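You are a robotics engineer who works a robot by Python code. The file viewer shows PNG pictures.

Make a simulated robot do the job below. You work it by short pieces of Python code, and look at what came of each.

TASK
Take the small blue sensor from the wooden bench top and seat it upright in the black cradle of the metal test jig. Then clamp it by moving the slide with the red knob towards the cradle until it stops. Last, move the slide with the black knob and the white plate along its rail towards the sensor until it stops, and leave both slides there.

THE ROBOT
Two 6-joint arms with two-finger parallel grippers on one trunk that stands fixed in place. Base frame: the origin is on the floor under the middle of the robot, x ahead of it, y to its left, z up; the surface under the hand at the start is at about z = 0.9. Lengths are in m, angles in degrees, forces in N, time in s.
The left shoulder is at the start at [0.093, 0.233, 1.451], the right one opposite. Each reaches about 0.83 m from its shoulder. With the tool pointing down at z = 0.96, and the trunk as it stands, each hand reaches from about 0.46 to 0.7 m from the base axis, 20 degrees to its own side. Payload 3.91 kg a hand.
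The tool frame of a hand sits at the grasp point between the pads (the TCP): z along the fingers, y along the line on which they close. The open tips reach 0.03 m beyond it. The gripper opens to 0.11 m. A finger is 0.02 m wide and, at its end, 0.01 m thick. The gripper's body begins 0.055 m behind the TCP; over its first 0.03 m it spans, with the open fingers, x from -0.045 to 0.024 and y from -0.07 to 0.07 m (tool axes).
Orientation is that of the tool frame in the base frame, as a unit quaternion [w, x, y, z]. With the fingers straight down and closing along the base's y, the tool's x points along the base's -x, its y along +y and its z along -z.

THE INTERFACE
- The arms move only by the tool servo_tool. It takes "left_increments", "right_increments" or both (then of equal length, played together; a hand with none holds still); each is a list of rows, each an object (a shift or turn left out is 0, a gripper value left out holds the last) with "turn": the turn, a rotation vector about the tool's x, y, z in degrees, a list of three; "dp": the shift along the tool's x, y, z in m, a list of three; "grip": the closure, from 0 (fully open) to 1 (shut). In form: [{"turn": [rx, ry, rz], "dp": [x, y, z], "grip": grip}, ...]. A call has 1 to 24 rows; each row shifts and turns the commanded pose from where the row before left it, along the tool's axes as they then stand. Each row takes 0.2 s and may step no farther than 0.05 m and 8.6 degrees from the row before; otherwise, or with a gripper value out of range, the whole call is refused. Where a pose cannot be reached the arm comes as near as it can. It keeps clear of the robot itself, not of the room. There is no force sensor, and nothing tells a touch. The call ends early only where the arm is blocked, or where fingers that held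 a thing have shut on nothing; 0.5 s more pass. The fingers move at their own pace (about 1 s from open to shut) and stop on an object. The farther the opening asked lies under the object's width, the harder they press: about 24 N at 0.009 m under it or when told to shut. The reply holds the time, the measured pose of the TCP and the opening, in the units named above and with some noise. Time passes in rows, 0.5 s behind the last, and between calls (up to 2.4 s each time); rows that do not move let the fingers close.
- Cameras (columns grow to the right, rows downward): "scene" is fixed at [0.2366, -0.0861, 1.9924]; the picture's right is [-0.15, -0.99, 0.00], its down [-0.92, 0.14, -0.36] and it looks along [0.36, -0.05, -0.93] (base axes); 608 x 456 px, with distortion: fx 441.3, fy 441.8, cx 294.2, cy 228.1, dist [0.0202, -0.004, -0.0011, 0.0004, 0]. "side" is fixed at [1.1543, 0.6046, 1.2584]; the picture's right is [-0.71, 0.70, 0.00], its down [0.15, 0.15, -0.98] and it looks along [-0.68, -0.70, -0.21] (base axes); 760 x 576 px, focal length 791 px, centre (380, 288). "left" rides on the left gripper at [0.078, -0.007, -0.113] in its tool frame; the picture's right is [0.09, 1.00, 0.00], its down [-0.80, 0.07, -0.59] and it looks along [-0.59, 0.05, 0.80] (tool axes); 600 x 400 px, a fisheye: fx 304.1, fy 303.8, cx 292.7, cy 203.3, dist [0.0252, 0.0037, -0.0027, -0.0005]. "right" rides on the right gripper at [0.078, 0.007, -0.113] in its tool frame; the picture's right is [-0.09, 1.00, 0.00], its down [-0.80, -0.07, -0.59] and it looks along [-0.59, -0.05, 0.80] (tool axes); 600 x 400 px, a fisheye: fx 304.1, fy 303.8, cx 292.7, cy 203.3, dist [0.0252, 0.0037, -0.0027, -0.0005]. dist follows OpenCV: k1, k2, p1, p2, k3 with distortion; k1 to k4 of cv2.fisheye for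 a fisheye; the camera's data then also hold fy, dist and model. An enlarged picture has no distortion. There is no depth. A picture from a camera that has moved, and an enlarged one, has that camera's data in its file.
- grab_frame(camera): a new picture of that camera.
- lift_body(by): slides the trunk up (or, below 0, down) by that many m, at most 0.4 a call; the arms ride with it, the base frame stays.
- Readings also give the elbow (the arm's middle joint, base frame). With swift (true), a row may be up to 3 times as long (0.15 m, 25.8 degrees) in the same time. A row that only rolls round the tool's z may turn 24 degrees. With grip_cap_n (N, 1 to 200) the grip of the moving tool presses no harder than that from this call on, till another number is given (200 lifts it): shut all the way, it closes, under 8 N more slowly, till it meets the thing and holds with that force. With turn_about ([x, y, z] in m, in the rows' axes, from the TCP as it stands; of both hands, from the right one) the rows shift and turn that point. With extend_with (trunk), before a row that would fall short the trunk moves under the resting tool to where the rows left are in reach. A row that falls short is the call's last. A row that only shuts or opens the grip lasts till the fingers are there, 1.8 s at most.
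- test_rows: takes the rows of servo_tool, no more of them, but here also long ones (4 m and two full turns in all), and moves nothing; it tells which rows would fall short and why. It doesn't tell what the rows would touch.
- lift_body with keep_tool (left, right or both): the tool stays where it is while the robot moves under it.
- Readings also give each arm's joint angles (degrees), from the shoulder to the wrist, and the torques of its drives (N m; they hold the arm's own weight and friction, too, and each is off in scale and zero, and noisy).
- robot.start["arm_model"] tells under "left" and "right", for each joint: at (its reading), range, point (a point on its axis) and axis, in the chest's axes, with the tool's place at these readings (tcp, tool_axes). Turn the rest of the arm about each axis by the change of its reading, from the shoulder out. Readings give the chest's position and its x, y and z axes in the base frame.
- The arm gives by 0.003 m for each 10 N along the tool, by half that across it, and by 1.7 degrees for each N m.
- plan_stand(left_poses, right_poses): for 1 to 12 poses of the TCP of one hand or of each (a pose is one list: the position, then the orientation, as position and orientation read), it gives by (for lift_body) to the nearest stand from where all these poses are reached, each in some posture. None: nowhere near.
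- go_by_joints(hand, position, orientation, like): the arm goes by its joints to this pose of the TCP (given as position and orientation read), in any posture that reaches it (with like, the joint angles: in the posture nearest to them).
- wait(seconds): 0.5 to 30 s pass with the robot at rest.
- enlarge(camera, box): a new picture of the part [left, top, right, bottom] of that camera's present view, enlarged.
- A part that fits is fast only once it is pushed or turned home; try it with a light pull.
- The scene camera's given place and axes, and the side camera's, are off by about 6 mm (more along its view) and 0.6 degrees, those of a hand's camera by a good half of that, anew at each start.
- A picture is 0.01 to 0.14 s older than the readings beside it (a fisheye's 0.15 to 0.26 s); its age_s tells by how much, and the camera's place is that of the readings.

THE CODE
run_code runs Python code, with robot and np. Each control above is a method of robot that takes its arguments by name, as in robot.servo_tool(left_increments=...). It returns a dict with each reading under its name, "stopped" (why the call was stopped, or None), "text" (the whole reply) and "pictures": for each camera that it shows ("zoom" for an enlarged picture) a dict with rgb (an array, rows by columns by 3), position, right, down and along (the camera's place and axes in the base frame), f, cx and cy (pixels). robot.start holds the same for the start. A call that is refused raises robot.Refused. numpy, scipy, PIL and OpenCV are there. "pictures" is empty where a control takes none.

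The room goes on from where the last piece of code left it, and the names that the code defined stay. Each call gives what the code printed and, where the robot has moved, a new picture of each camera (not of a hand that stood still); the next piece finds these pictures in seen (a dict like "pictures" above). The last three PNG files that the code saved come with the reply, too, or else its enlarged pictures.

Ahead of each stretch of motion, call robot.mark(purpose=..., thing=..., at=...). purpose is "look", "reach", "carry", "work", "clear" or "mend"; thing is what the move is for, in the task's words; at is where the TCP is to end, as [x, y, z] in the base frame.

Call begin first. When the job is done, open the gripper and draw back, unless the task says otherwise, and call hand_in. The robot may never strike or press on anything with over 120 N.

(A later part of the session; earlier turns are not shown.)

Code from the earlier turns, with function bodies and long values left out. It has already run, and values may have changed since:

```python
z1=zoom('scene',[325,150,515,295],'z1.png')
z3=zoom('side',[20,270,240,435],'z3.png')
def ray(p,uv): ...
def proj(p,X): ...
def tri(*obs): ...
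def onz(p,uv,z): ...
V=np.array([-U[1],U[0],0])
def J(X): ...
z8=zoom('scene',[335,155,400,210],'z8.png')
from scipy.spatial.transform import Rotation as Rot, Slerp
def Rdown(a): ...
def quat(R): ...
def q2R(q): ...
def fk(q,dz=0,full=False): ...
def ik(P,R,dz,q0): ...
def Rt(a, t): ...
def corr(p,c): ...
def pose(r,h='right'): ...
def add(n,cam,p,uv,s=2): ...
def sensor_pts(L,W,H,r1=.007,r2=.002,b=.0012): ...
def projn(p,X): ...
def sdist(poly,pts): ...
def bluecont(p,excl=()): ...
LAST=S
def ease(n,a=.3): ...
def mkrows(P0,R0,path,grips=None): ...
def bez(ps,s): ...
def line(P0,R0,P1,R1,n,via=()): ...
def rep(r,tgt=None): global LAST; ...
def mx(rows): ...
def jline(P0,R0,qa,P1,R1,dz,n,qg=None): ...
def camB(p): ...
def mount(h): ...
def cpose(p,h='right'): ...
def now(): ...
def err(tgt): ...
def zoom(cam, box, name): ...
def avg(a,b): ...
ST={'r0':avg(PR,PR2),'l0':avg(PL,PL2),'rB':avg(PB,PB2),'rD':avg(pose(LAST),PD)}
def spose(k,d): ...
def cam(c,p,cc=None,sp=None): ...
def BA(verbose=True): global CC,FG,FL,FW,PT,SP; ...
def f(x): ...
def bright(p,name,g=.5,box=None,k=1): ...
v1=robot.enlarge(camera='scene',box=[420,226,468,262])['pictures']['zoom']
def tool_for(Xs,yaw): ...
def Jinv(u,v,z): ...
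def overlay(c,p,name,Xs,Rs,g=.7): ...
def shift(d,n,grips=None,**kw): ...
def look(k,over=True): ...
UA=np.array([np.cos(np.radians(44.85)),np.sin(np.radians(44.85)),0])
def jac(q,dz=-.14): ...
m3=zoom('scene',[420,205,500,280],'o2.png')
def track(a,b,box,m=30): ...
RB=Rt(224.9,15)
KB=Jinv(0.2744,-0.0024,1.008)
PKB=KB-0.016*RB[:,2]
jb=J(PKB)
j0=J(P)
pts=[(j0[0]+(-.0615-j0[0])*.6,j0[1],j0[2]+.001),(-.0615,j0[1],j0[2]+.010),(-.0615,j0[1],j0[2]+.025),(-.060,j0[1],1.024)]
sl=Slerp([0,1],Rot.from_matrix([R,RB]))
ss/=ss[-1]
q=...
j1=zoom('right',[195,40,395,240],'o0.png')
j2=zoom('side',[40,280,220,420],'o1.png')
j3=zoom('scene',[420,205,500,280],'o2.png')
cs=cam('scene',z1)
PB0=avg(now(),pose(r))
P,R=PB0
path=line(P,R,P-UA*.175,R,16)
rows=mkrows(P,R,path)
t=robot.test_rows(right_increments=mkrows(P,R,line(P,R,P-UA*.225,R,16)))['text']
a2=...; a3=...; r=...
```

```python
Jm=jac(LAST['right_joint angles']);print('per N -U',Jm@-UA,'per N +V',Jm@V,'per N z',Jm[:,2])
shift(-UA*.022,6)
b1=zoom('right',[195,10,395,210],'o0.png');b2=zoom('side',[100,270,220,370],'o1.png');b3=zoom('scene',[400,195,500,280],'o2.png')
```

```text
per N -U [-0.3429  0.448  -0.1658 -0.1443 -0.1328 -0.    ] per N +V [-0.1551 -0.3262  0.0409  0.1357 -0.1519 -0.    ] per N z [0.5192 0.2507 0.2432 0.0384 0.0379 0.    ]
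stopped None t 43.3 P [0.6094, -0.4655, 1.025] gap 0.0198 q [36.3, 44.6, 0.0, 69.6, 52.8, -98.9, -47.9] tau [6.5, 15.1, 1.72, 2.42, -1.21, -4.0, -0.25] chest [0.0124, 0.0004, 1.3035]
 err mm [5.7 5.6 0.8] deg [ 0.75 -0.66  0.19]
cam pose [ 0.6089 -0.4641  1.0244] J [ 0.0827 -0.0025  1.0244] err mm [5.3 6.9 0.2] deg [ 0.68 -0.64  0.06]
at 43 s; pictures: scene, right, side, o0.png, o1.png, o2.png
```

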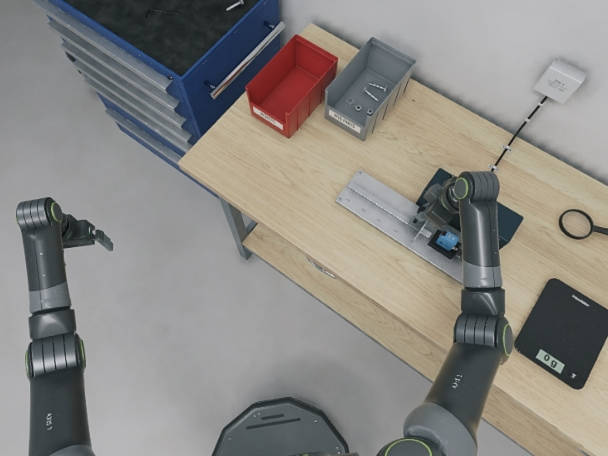

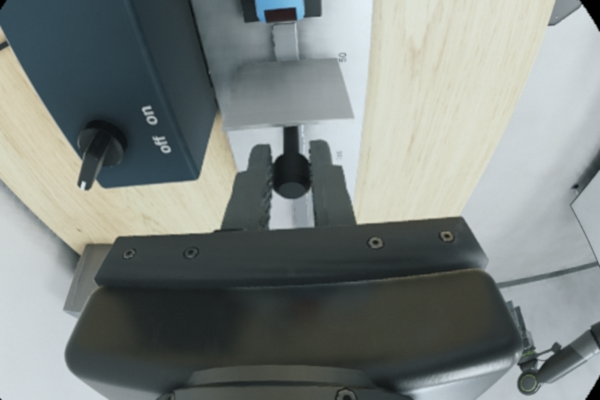

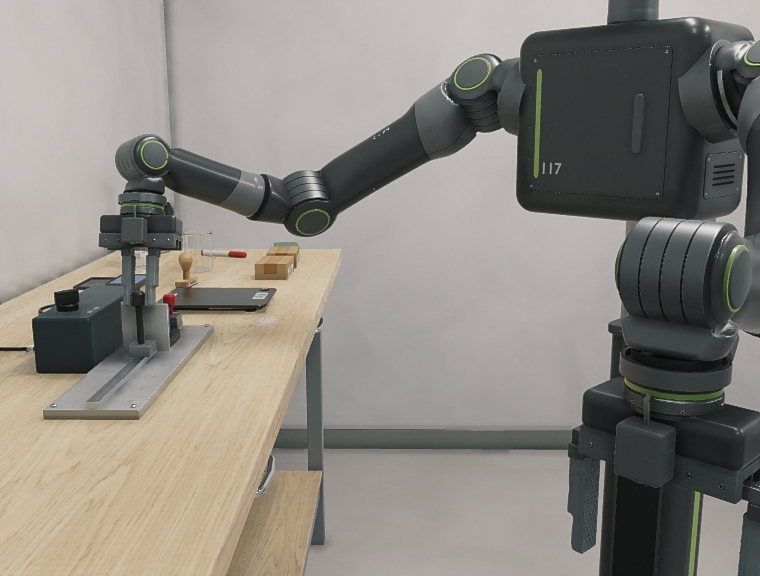

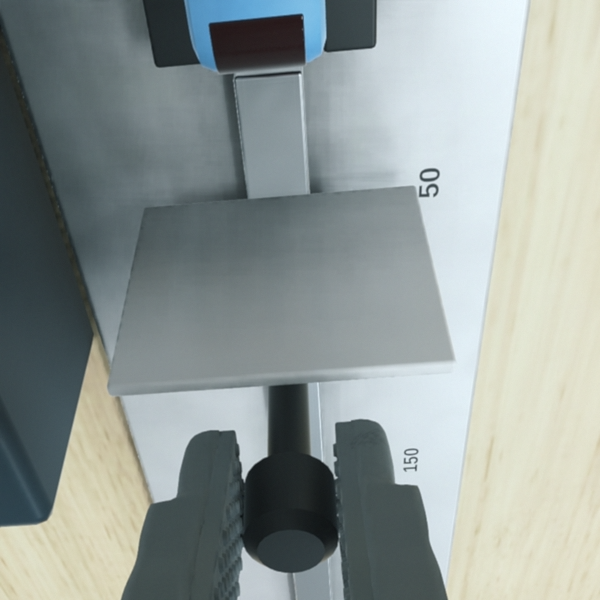

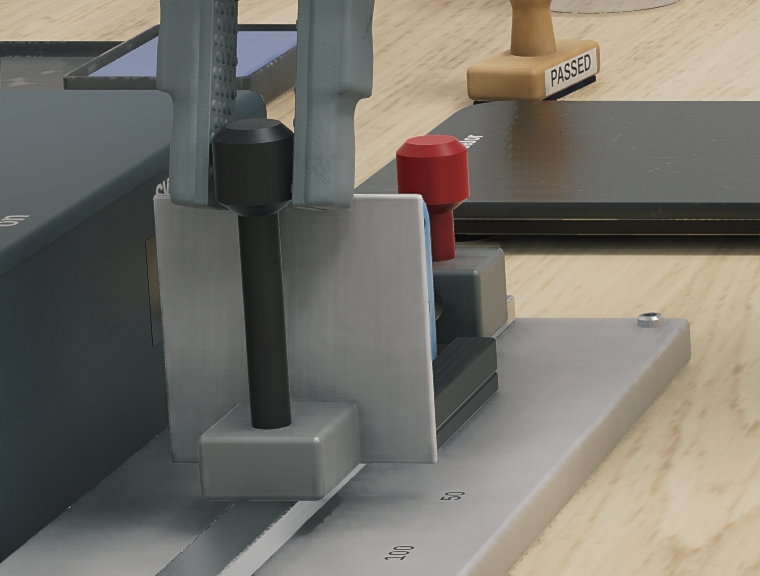

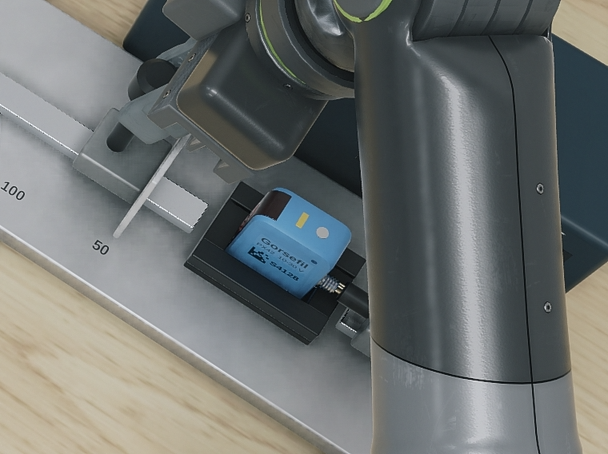

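```python
e0=J(onz(cam('scene',z8),(211,386),.921));e1=J(onz(cam('scene',a3),(111,232),.921));e2=J(onz(cam('scene',b3),(118,237),.921));print(e0,e1,e2,e0-e2)
for p,uv in((z3,(250,183)),(a2,(245,127)),(b2,(253,124))): print(J(onz(cam('side',p),uv,PT['black'][2])))
for p,uv in((z3,(384,415)),(a2,(433,466)),(b2,(437,462))): print(J(onz(cam('side',p),uv,.921)))
c1=zoom('scene',[404,212,452,248],'o0.png');c2=zoom('right',[235,0,355,100],'o1.png');c3=zoom('side',[115,315,185,368],'o2.png')
```

```text
[0.2498 0.0315 0.921 ] [0.0728 0.031  0.921 ] [0.0688 0.0312 0.921 ] [0.181  0.0003 0.    ]
[ 0.2739 -0.0026  1.0176]
[ 0.0946 -0.004   1.0176]
[ 0.0909 -0.0031  1.0176]
[0.2466 0.0309 0.921 ]
[0.0692 0.0318 0.921 ]
[0.0654 0.0319 0.921 ]
at 43 s; pictures: o0.png, o1.png, o2.png
```

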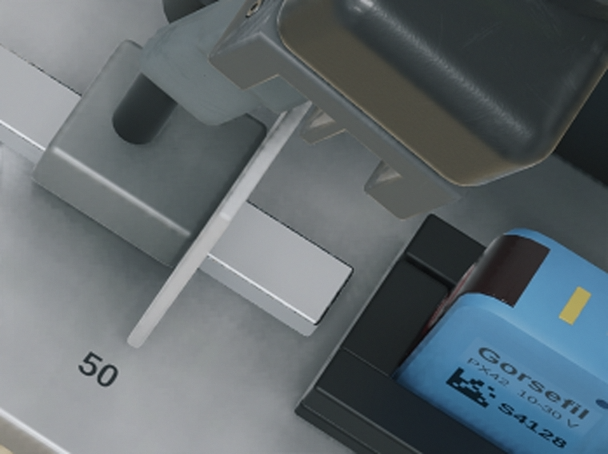

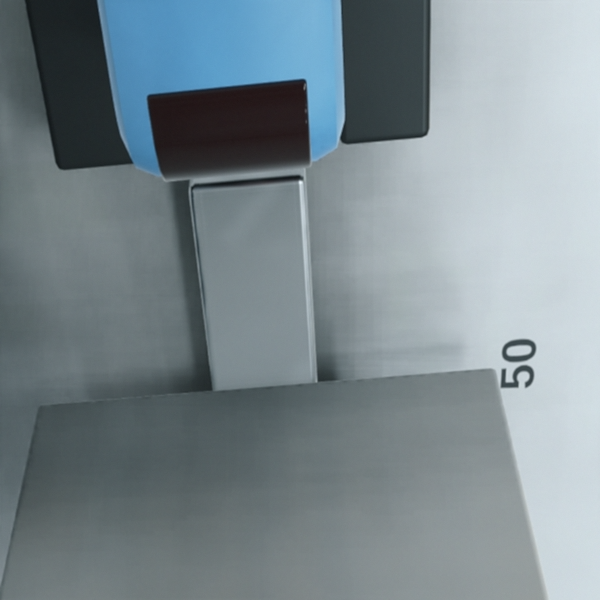

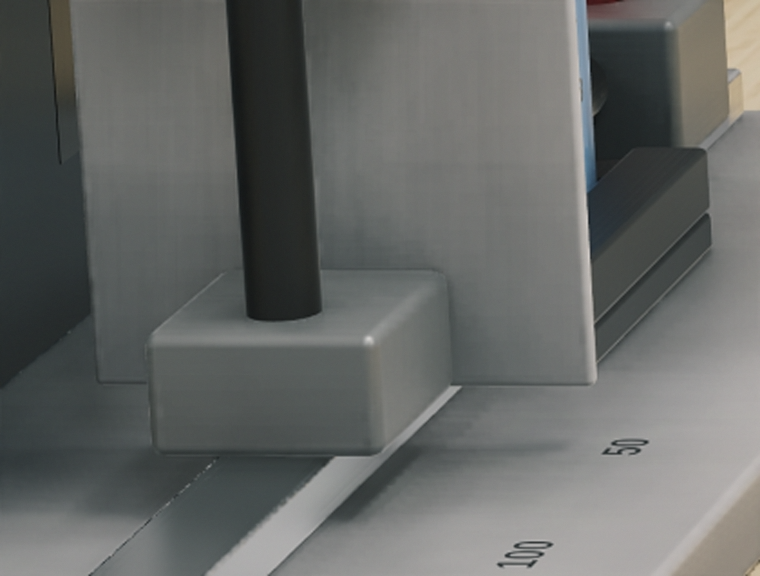

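```python
P,R=avg(now(),pose(LAST))
Pe=P+[0,0,.10]+V*.05+UA*.02;Re=Rot.from_rotvec(-UA*np.radians(10)).as_matrix()@R
path=line(P,R,Pe,Re,8,via=[P+[0,0,.07]+UA*.005])
rows=mkrows(P,R,path,[None]*3+[0.0]*5)
q=np.array(LAST['right_joint angles']);print(ik(Pe,Re,-.14,q))
t=robot.test_rows(right_increments=rows)['text'];print(t)
if t=='every row is in reach':
    robot.mark(purpose='clear',thing='slide with the black knob and the white plate',at=[float(v) for v in Pe])
    r=robot.servo_tool(right_increments=[{'dp':[float(v) for v in R.T@UA*.005],'grip':0.55},{},{}]);rep(r)
    if r['right_finger_gap']>.04:
        r=robot.servo_tool(right_increments=rows);rep(r,path[-1])
    d2=zoom('side',[100,270,220,370],'o1.png');d3=zoom('scene',[400,195,500,280],'o2.png');d1=zoom('right',[170,0,410,160],'o0.png')
    print('black slide shift px',track(b2,d2,(190,390,450,505),10),'red',track(b2,d2,(425,130,515,340),10))
```

```text
(array([  38.1933,   45.6233,    0.    ,   91.1479,   50.4448, -108.5152,
        -34.4433]), np.float64(2.7621323985568694e-13))
every row is in reach
stopped None t 44.4 P [0.609, -0.4657, 1.0239] gap 0.0499 q [37.4, 43.6, 0.0, 68.3, 50.8, -99.9, -48.2] tau [13.44, 10.47, 1.52, 4.83, 0.36, -0.19, -0.19] chest [0.0074, -0.0006, 1.3046]
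stopped None t 47.2 P [0.587, -0.416, 1.1229] gap 0.1099 q [37.9, 45.9, 0.0, 92.6, 50.5, -109.8, -33.6] tau [12.98, 8.86, 1.56, 3.41, 0.09, 0.05, -0.23] chest [0.006, -0.0012, 1.3035]
 err mm [-1.  -0.6 -1.8] deg [-0.62  0.99 -0.08]
black slide shift px (np.float64(-0.0), np.float64(0.0), 0.98) red (np.float64(-0.0), np.float64(0.0), 1.0)
at 47 s; pictures: scene, right, side, o1.png, o2.png, o0.png
```

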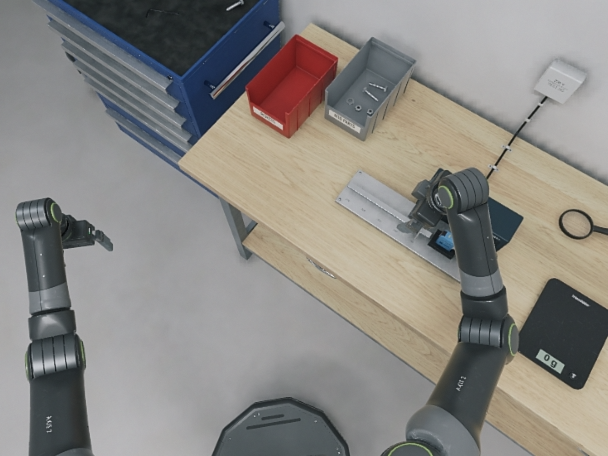

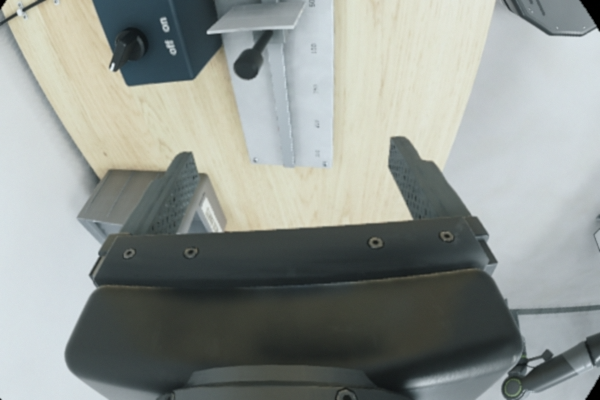

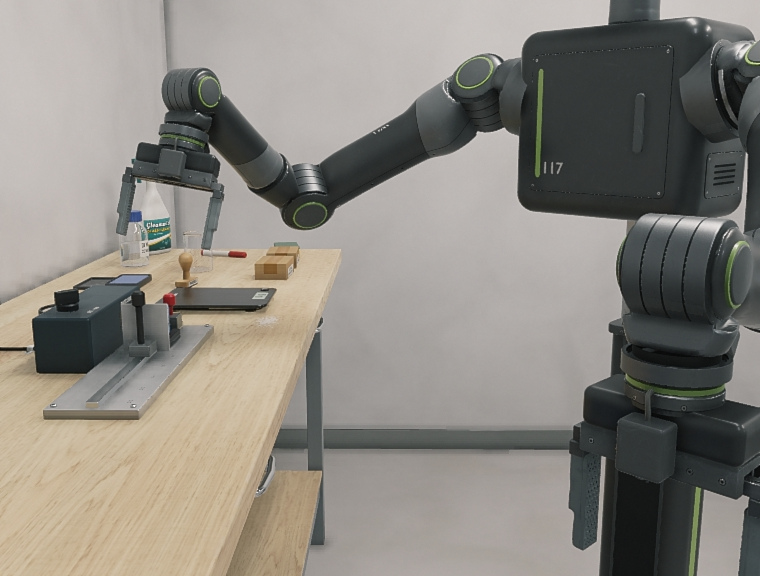

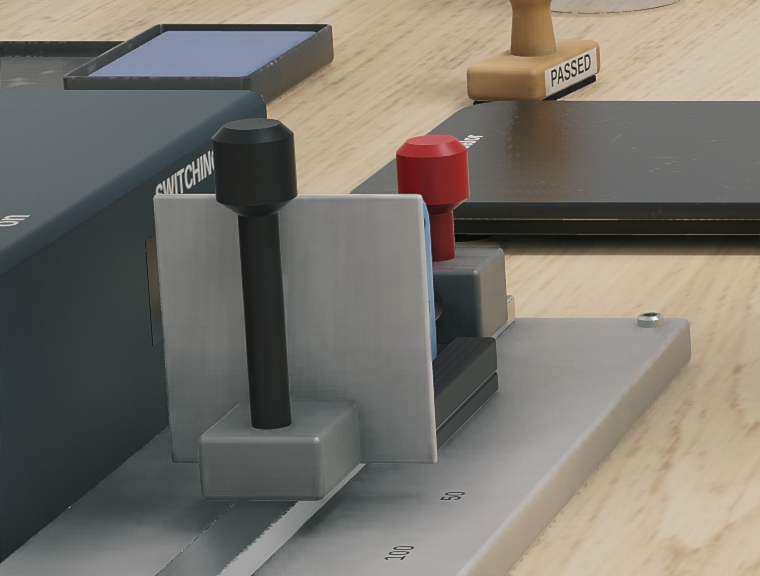

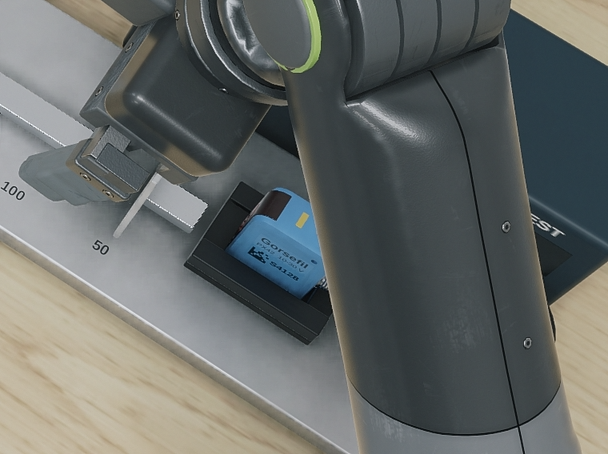

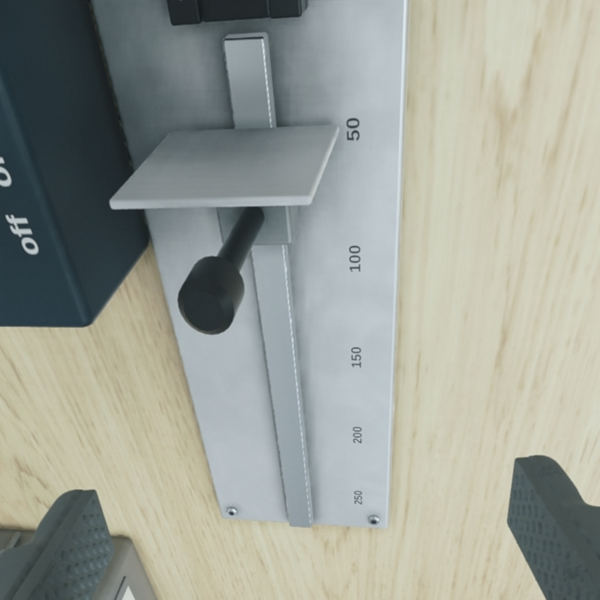

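Request:
hand_in()

```text
Handed in.
```

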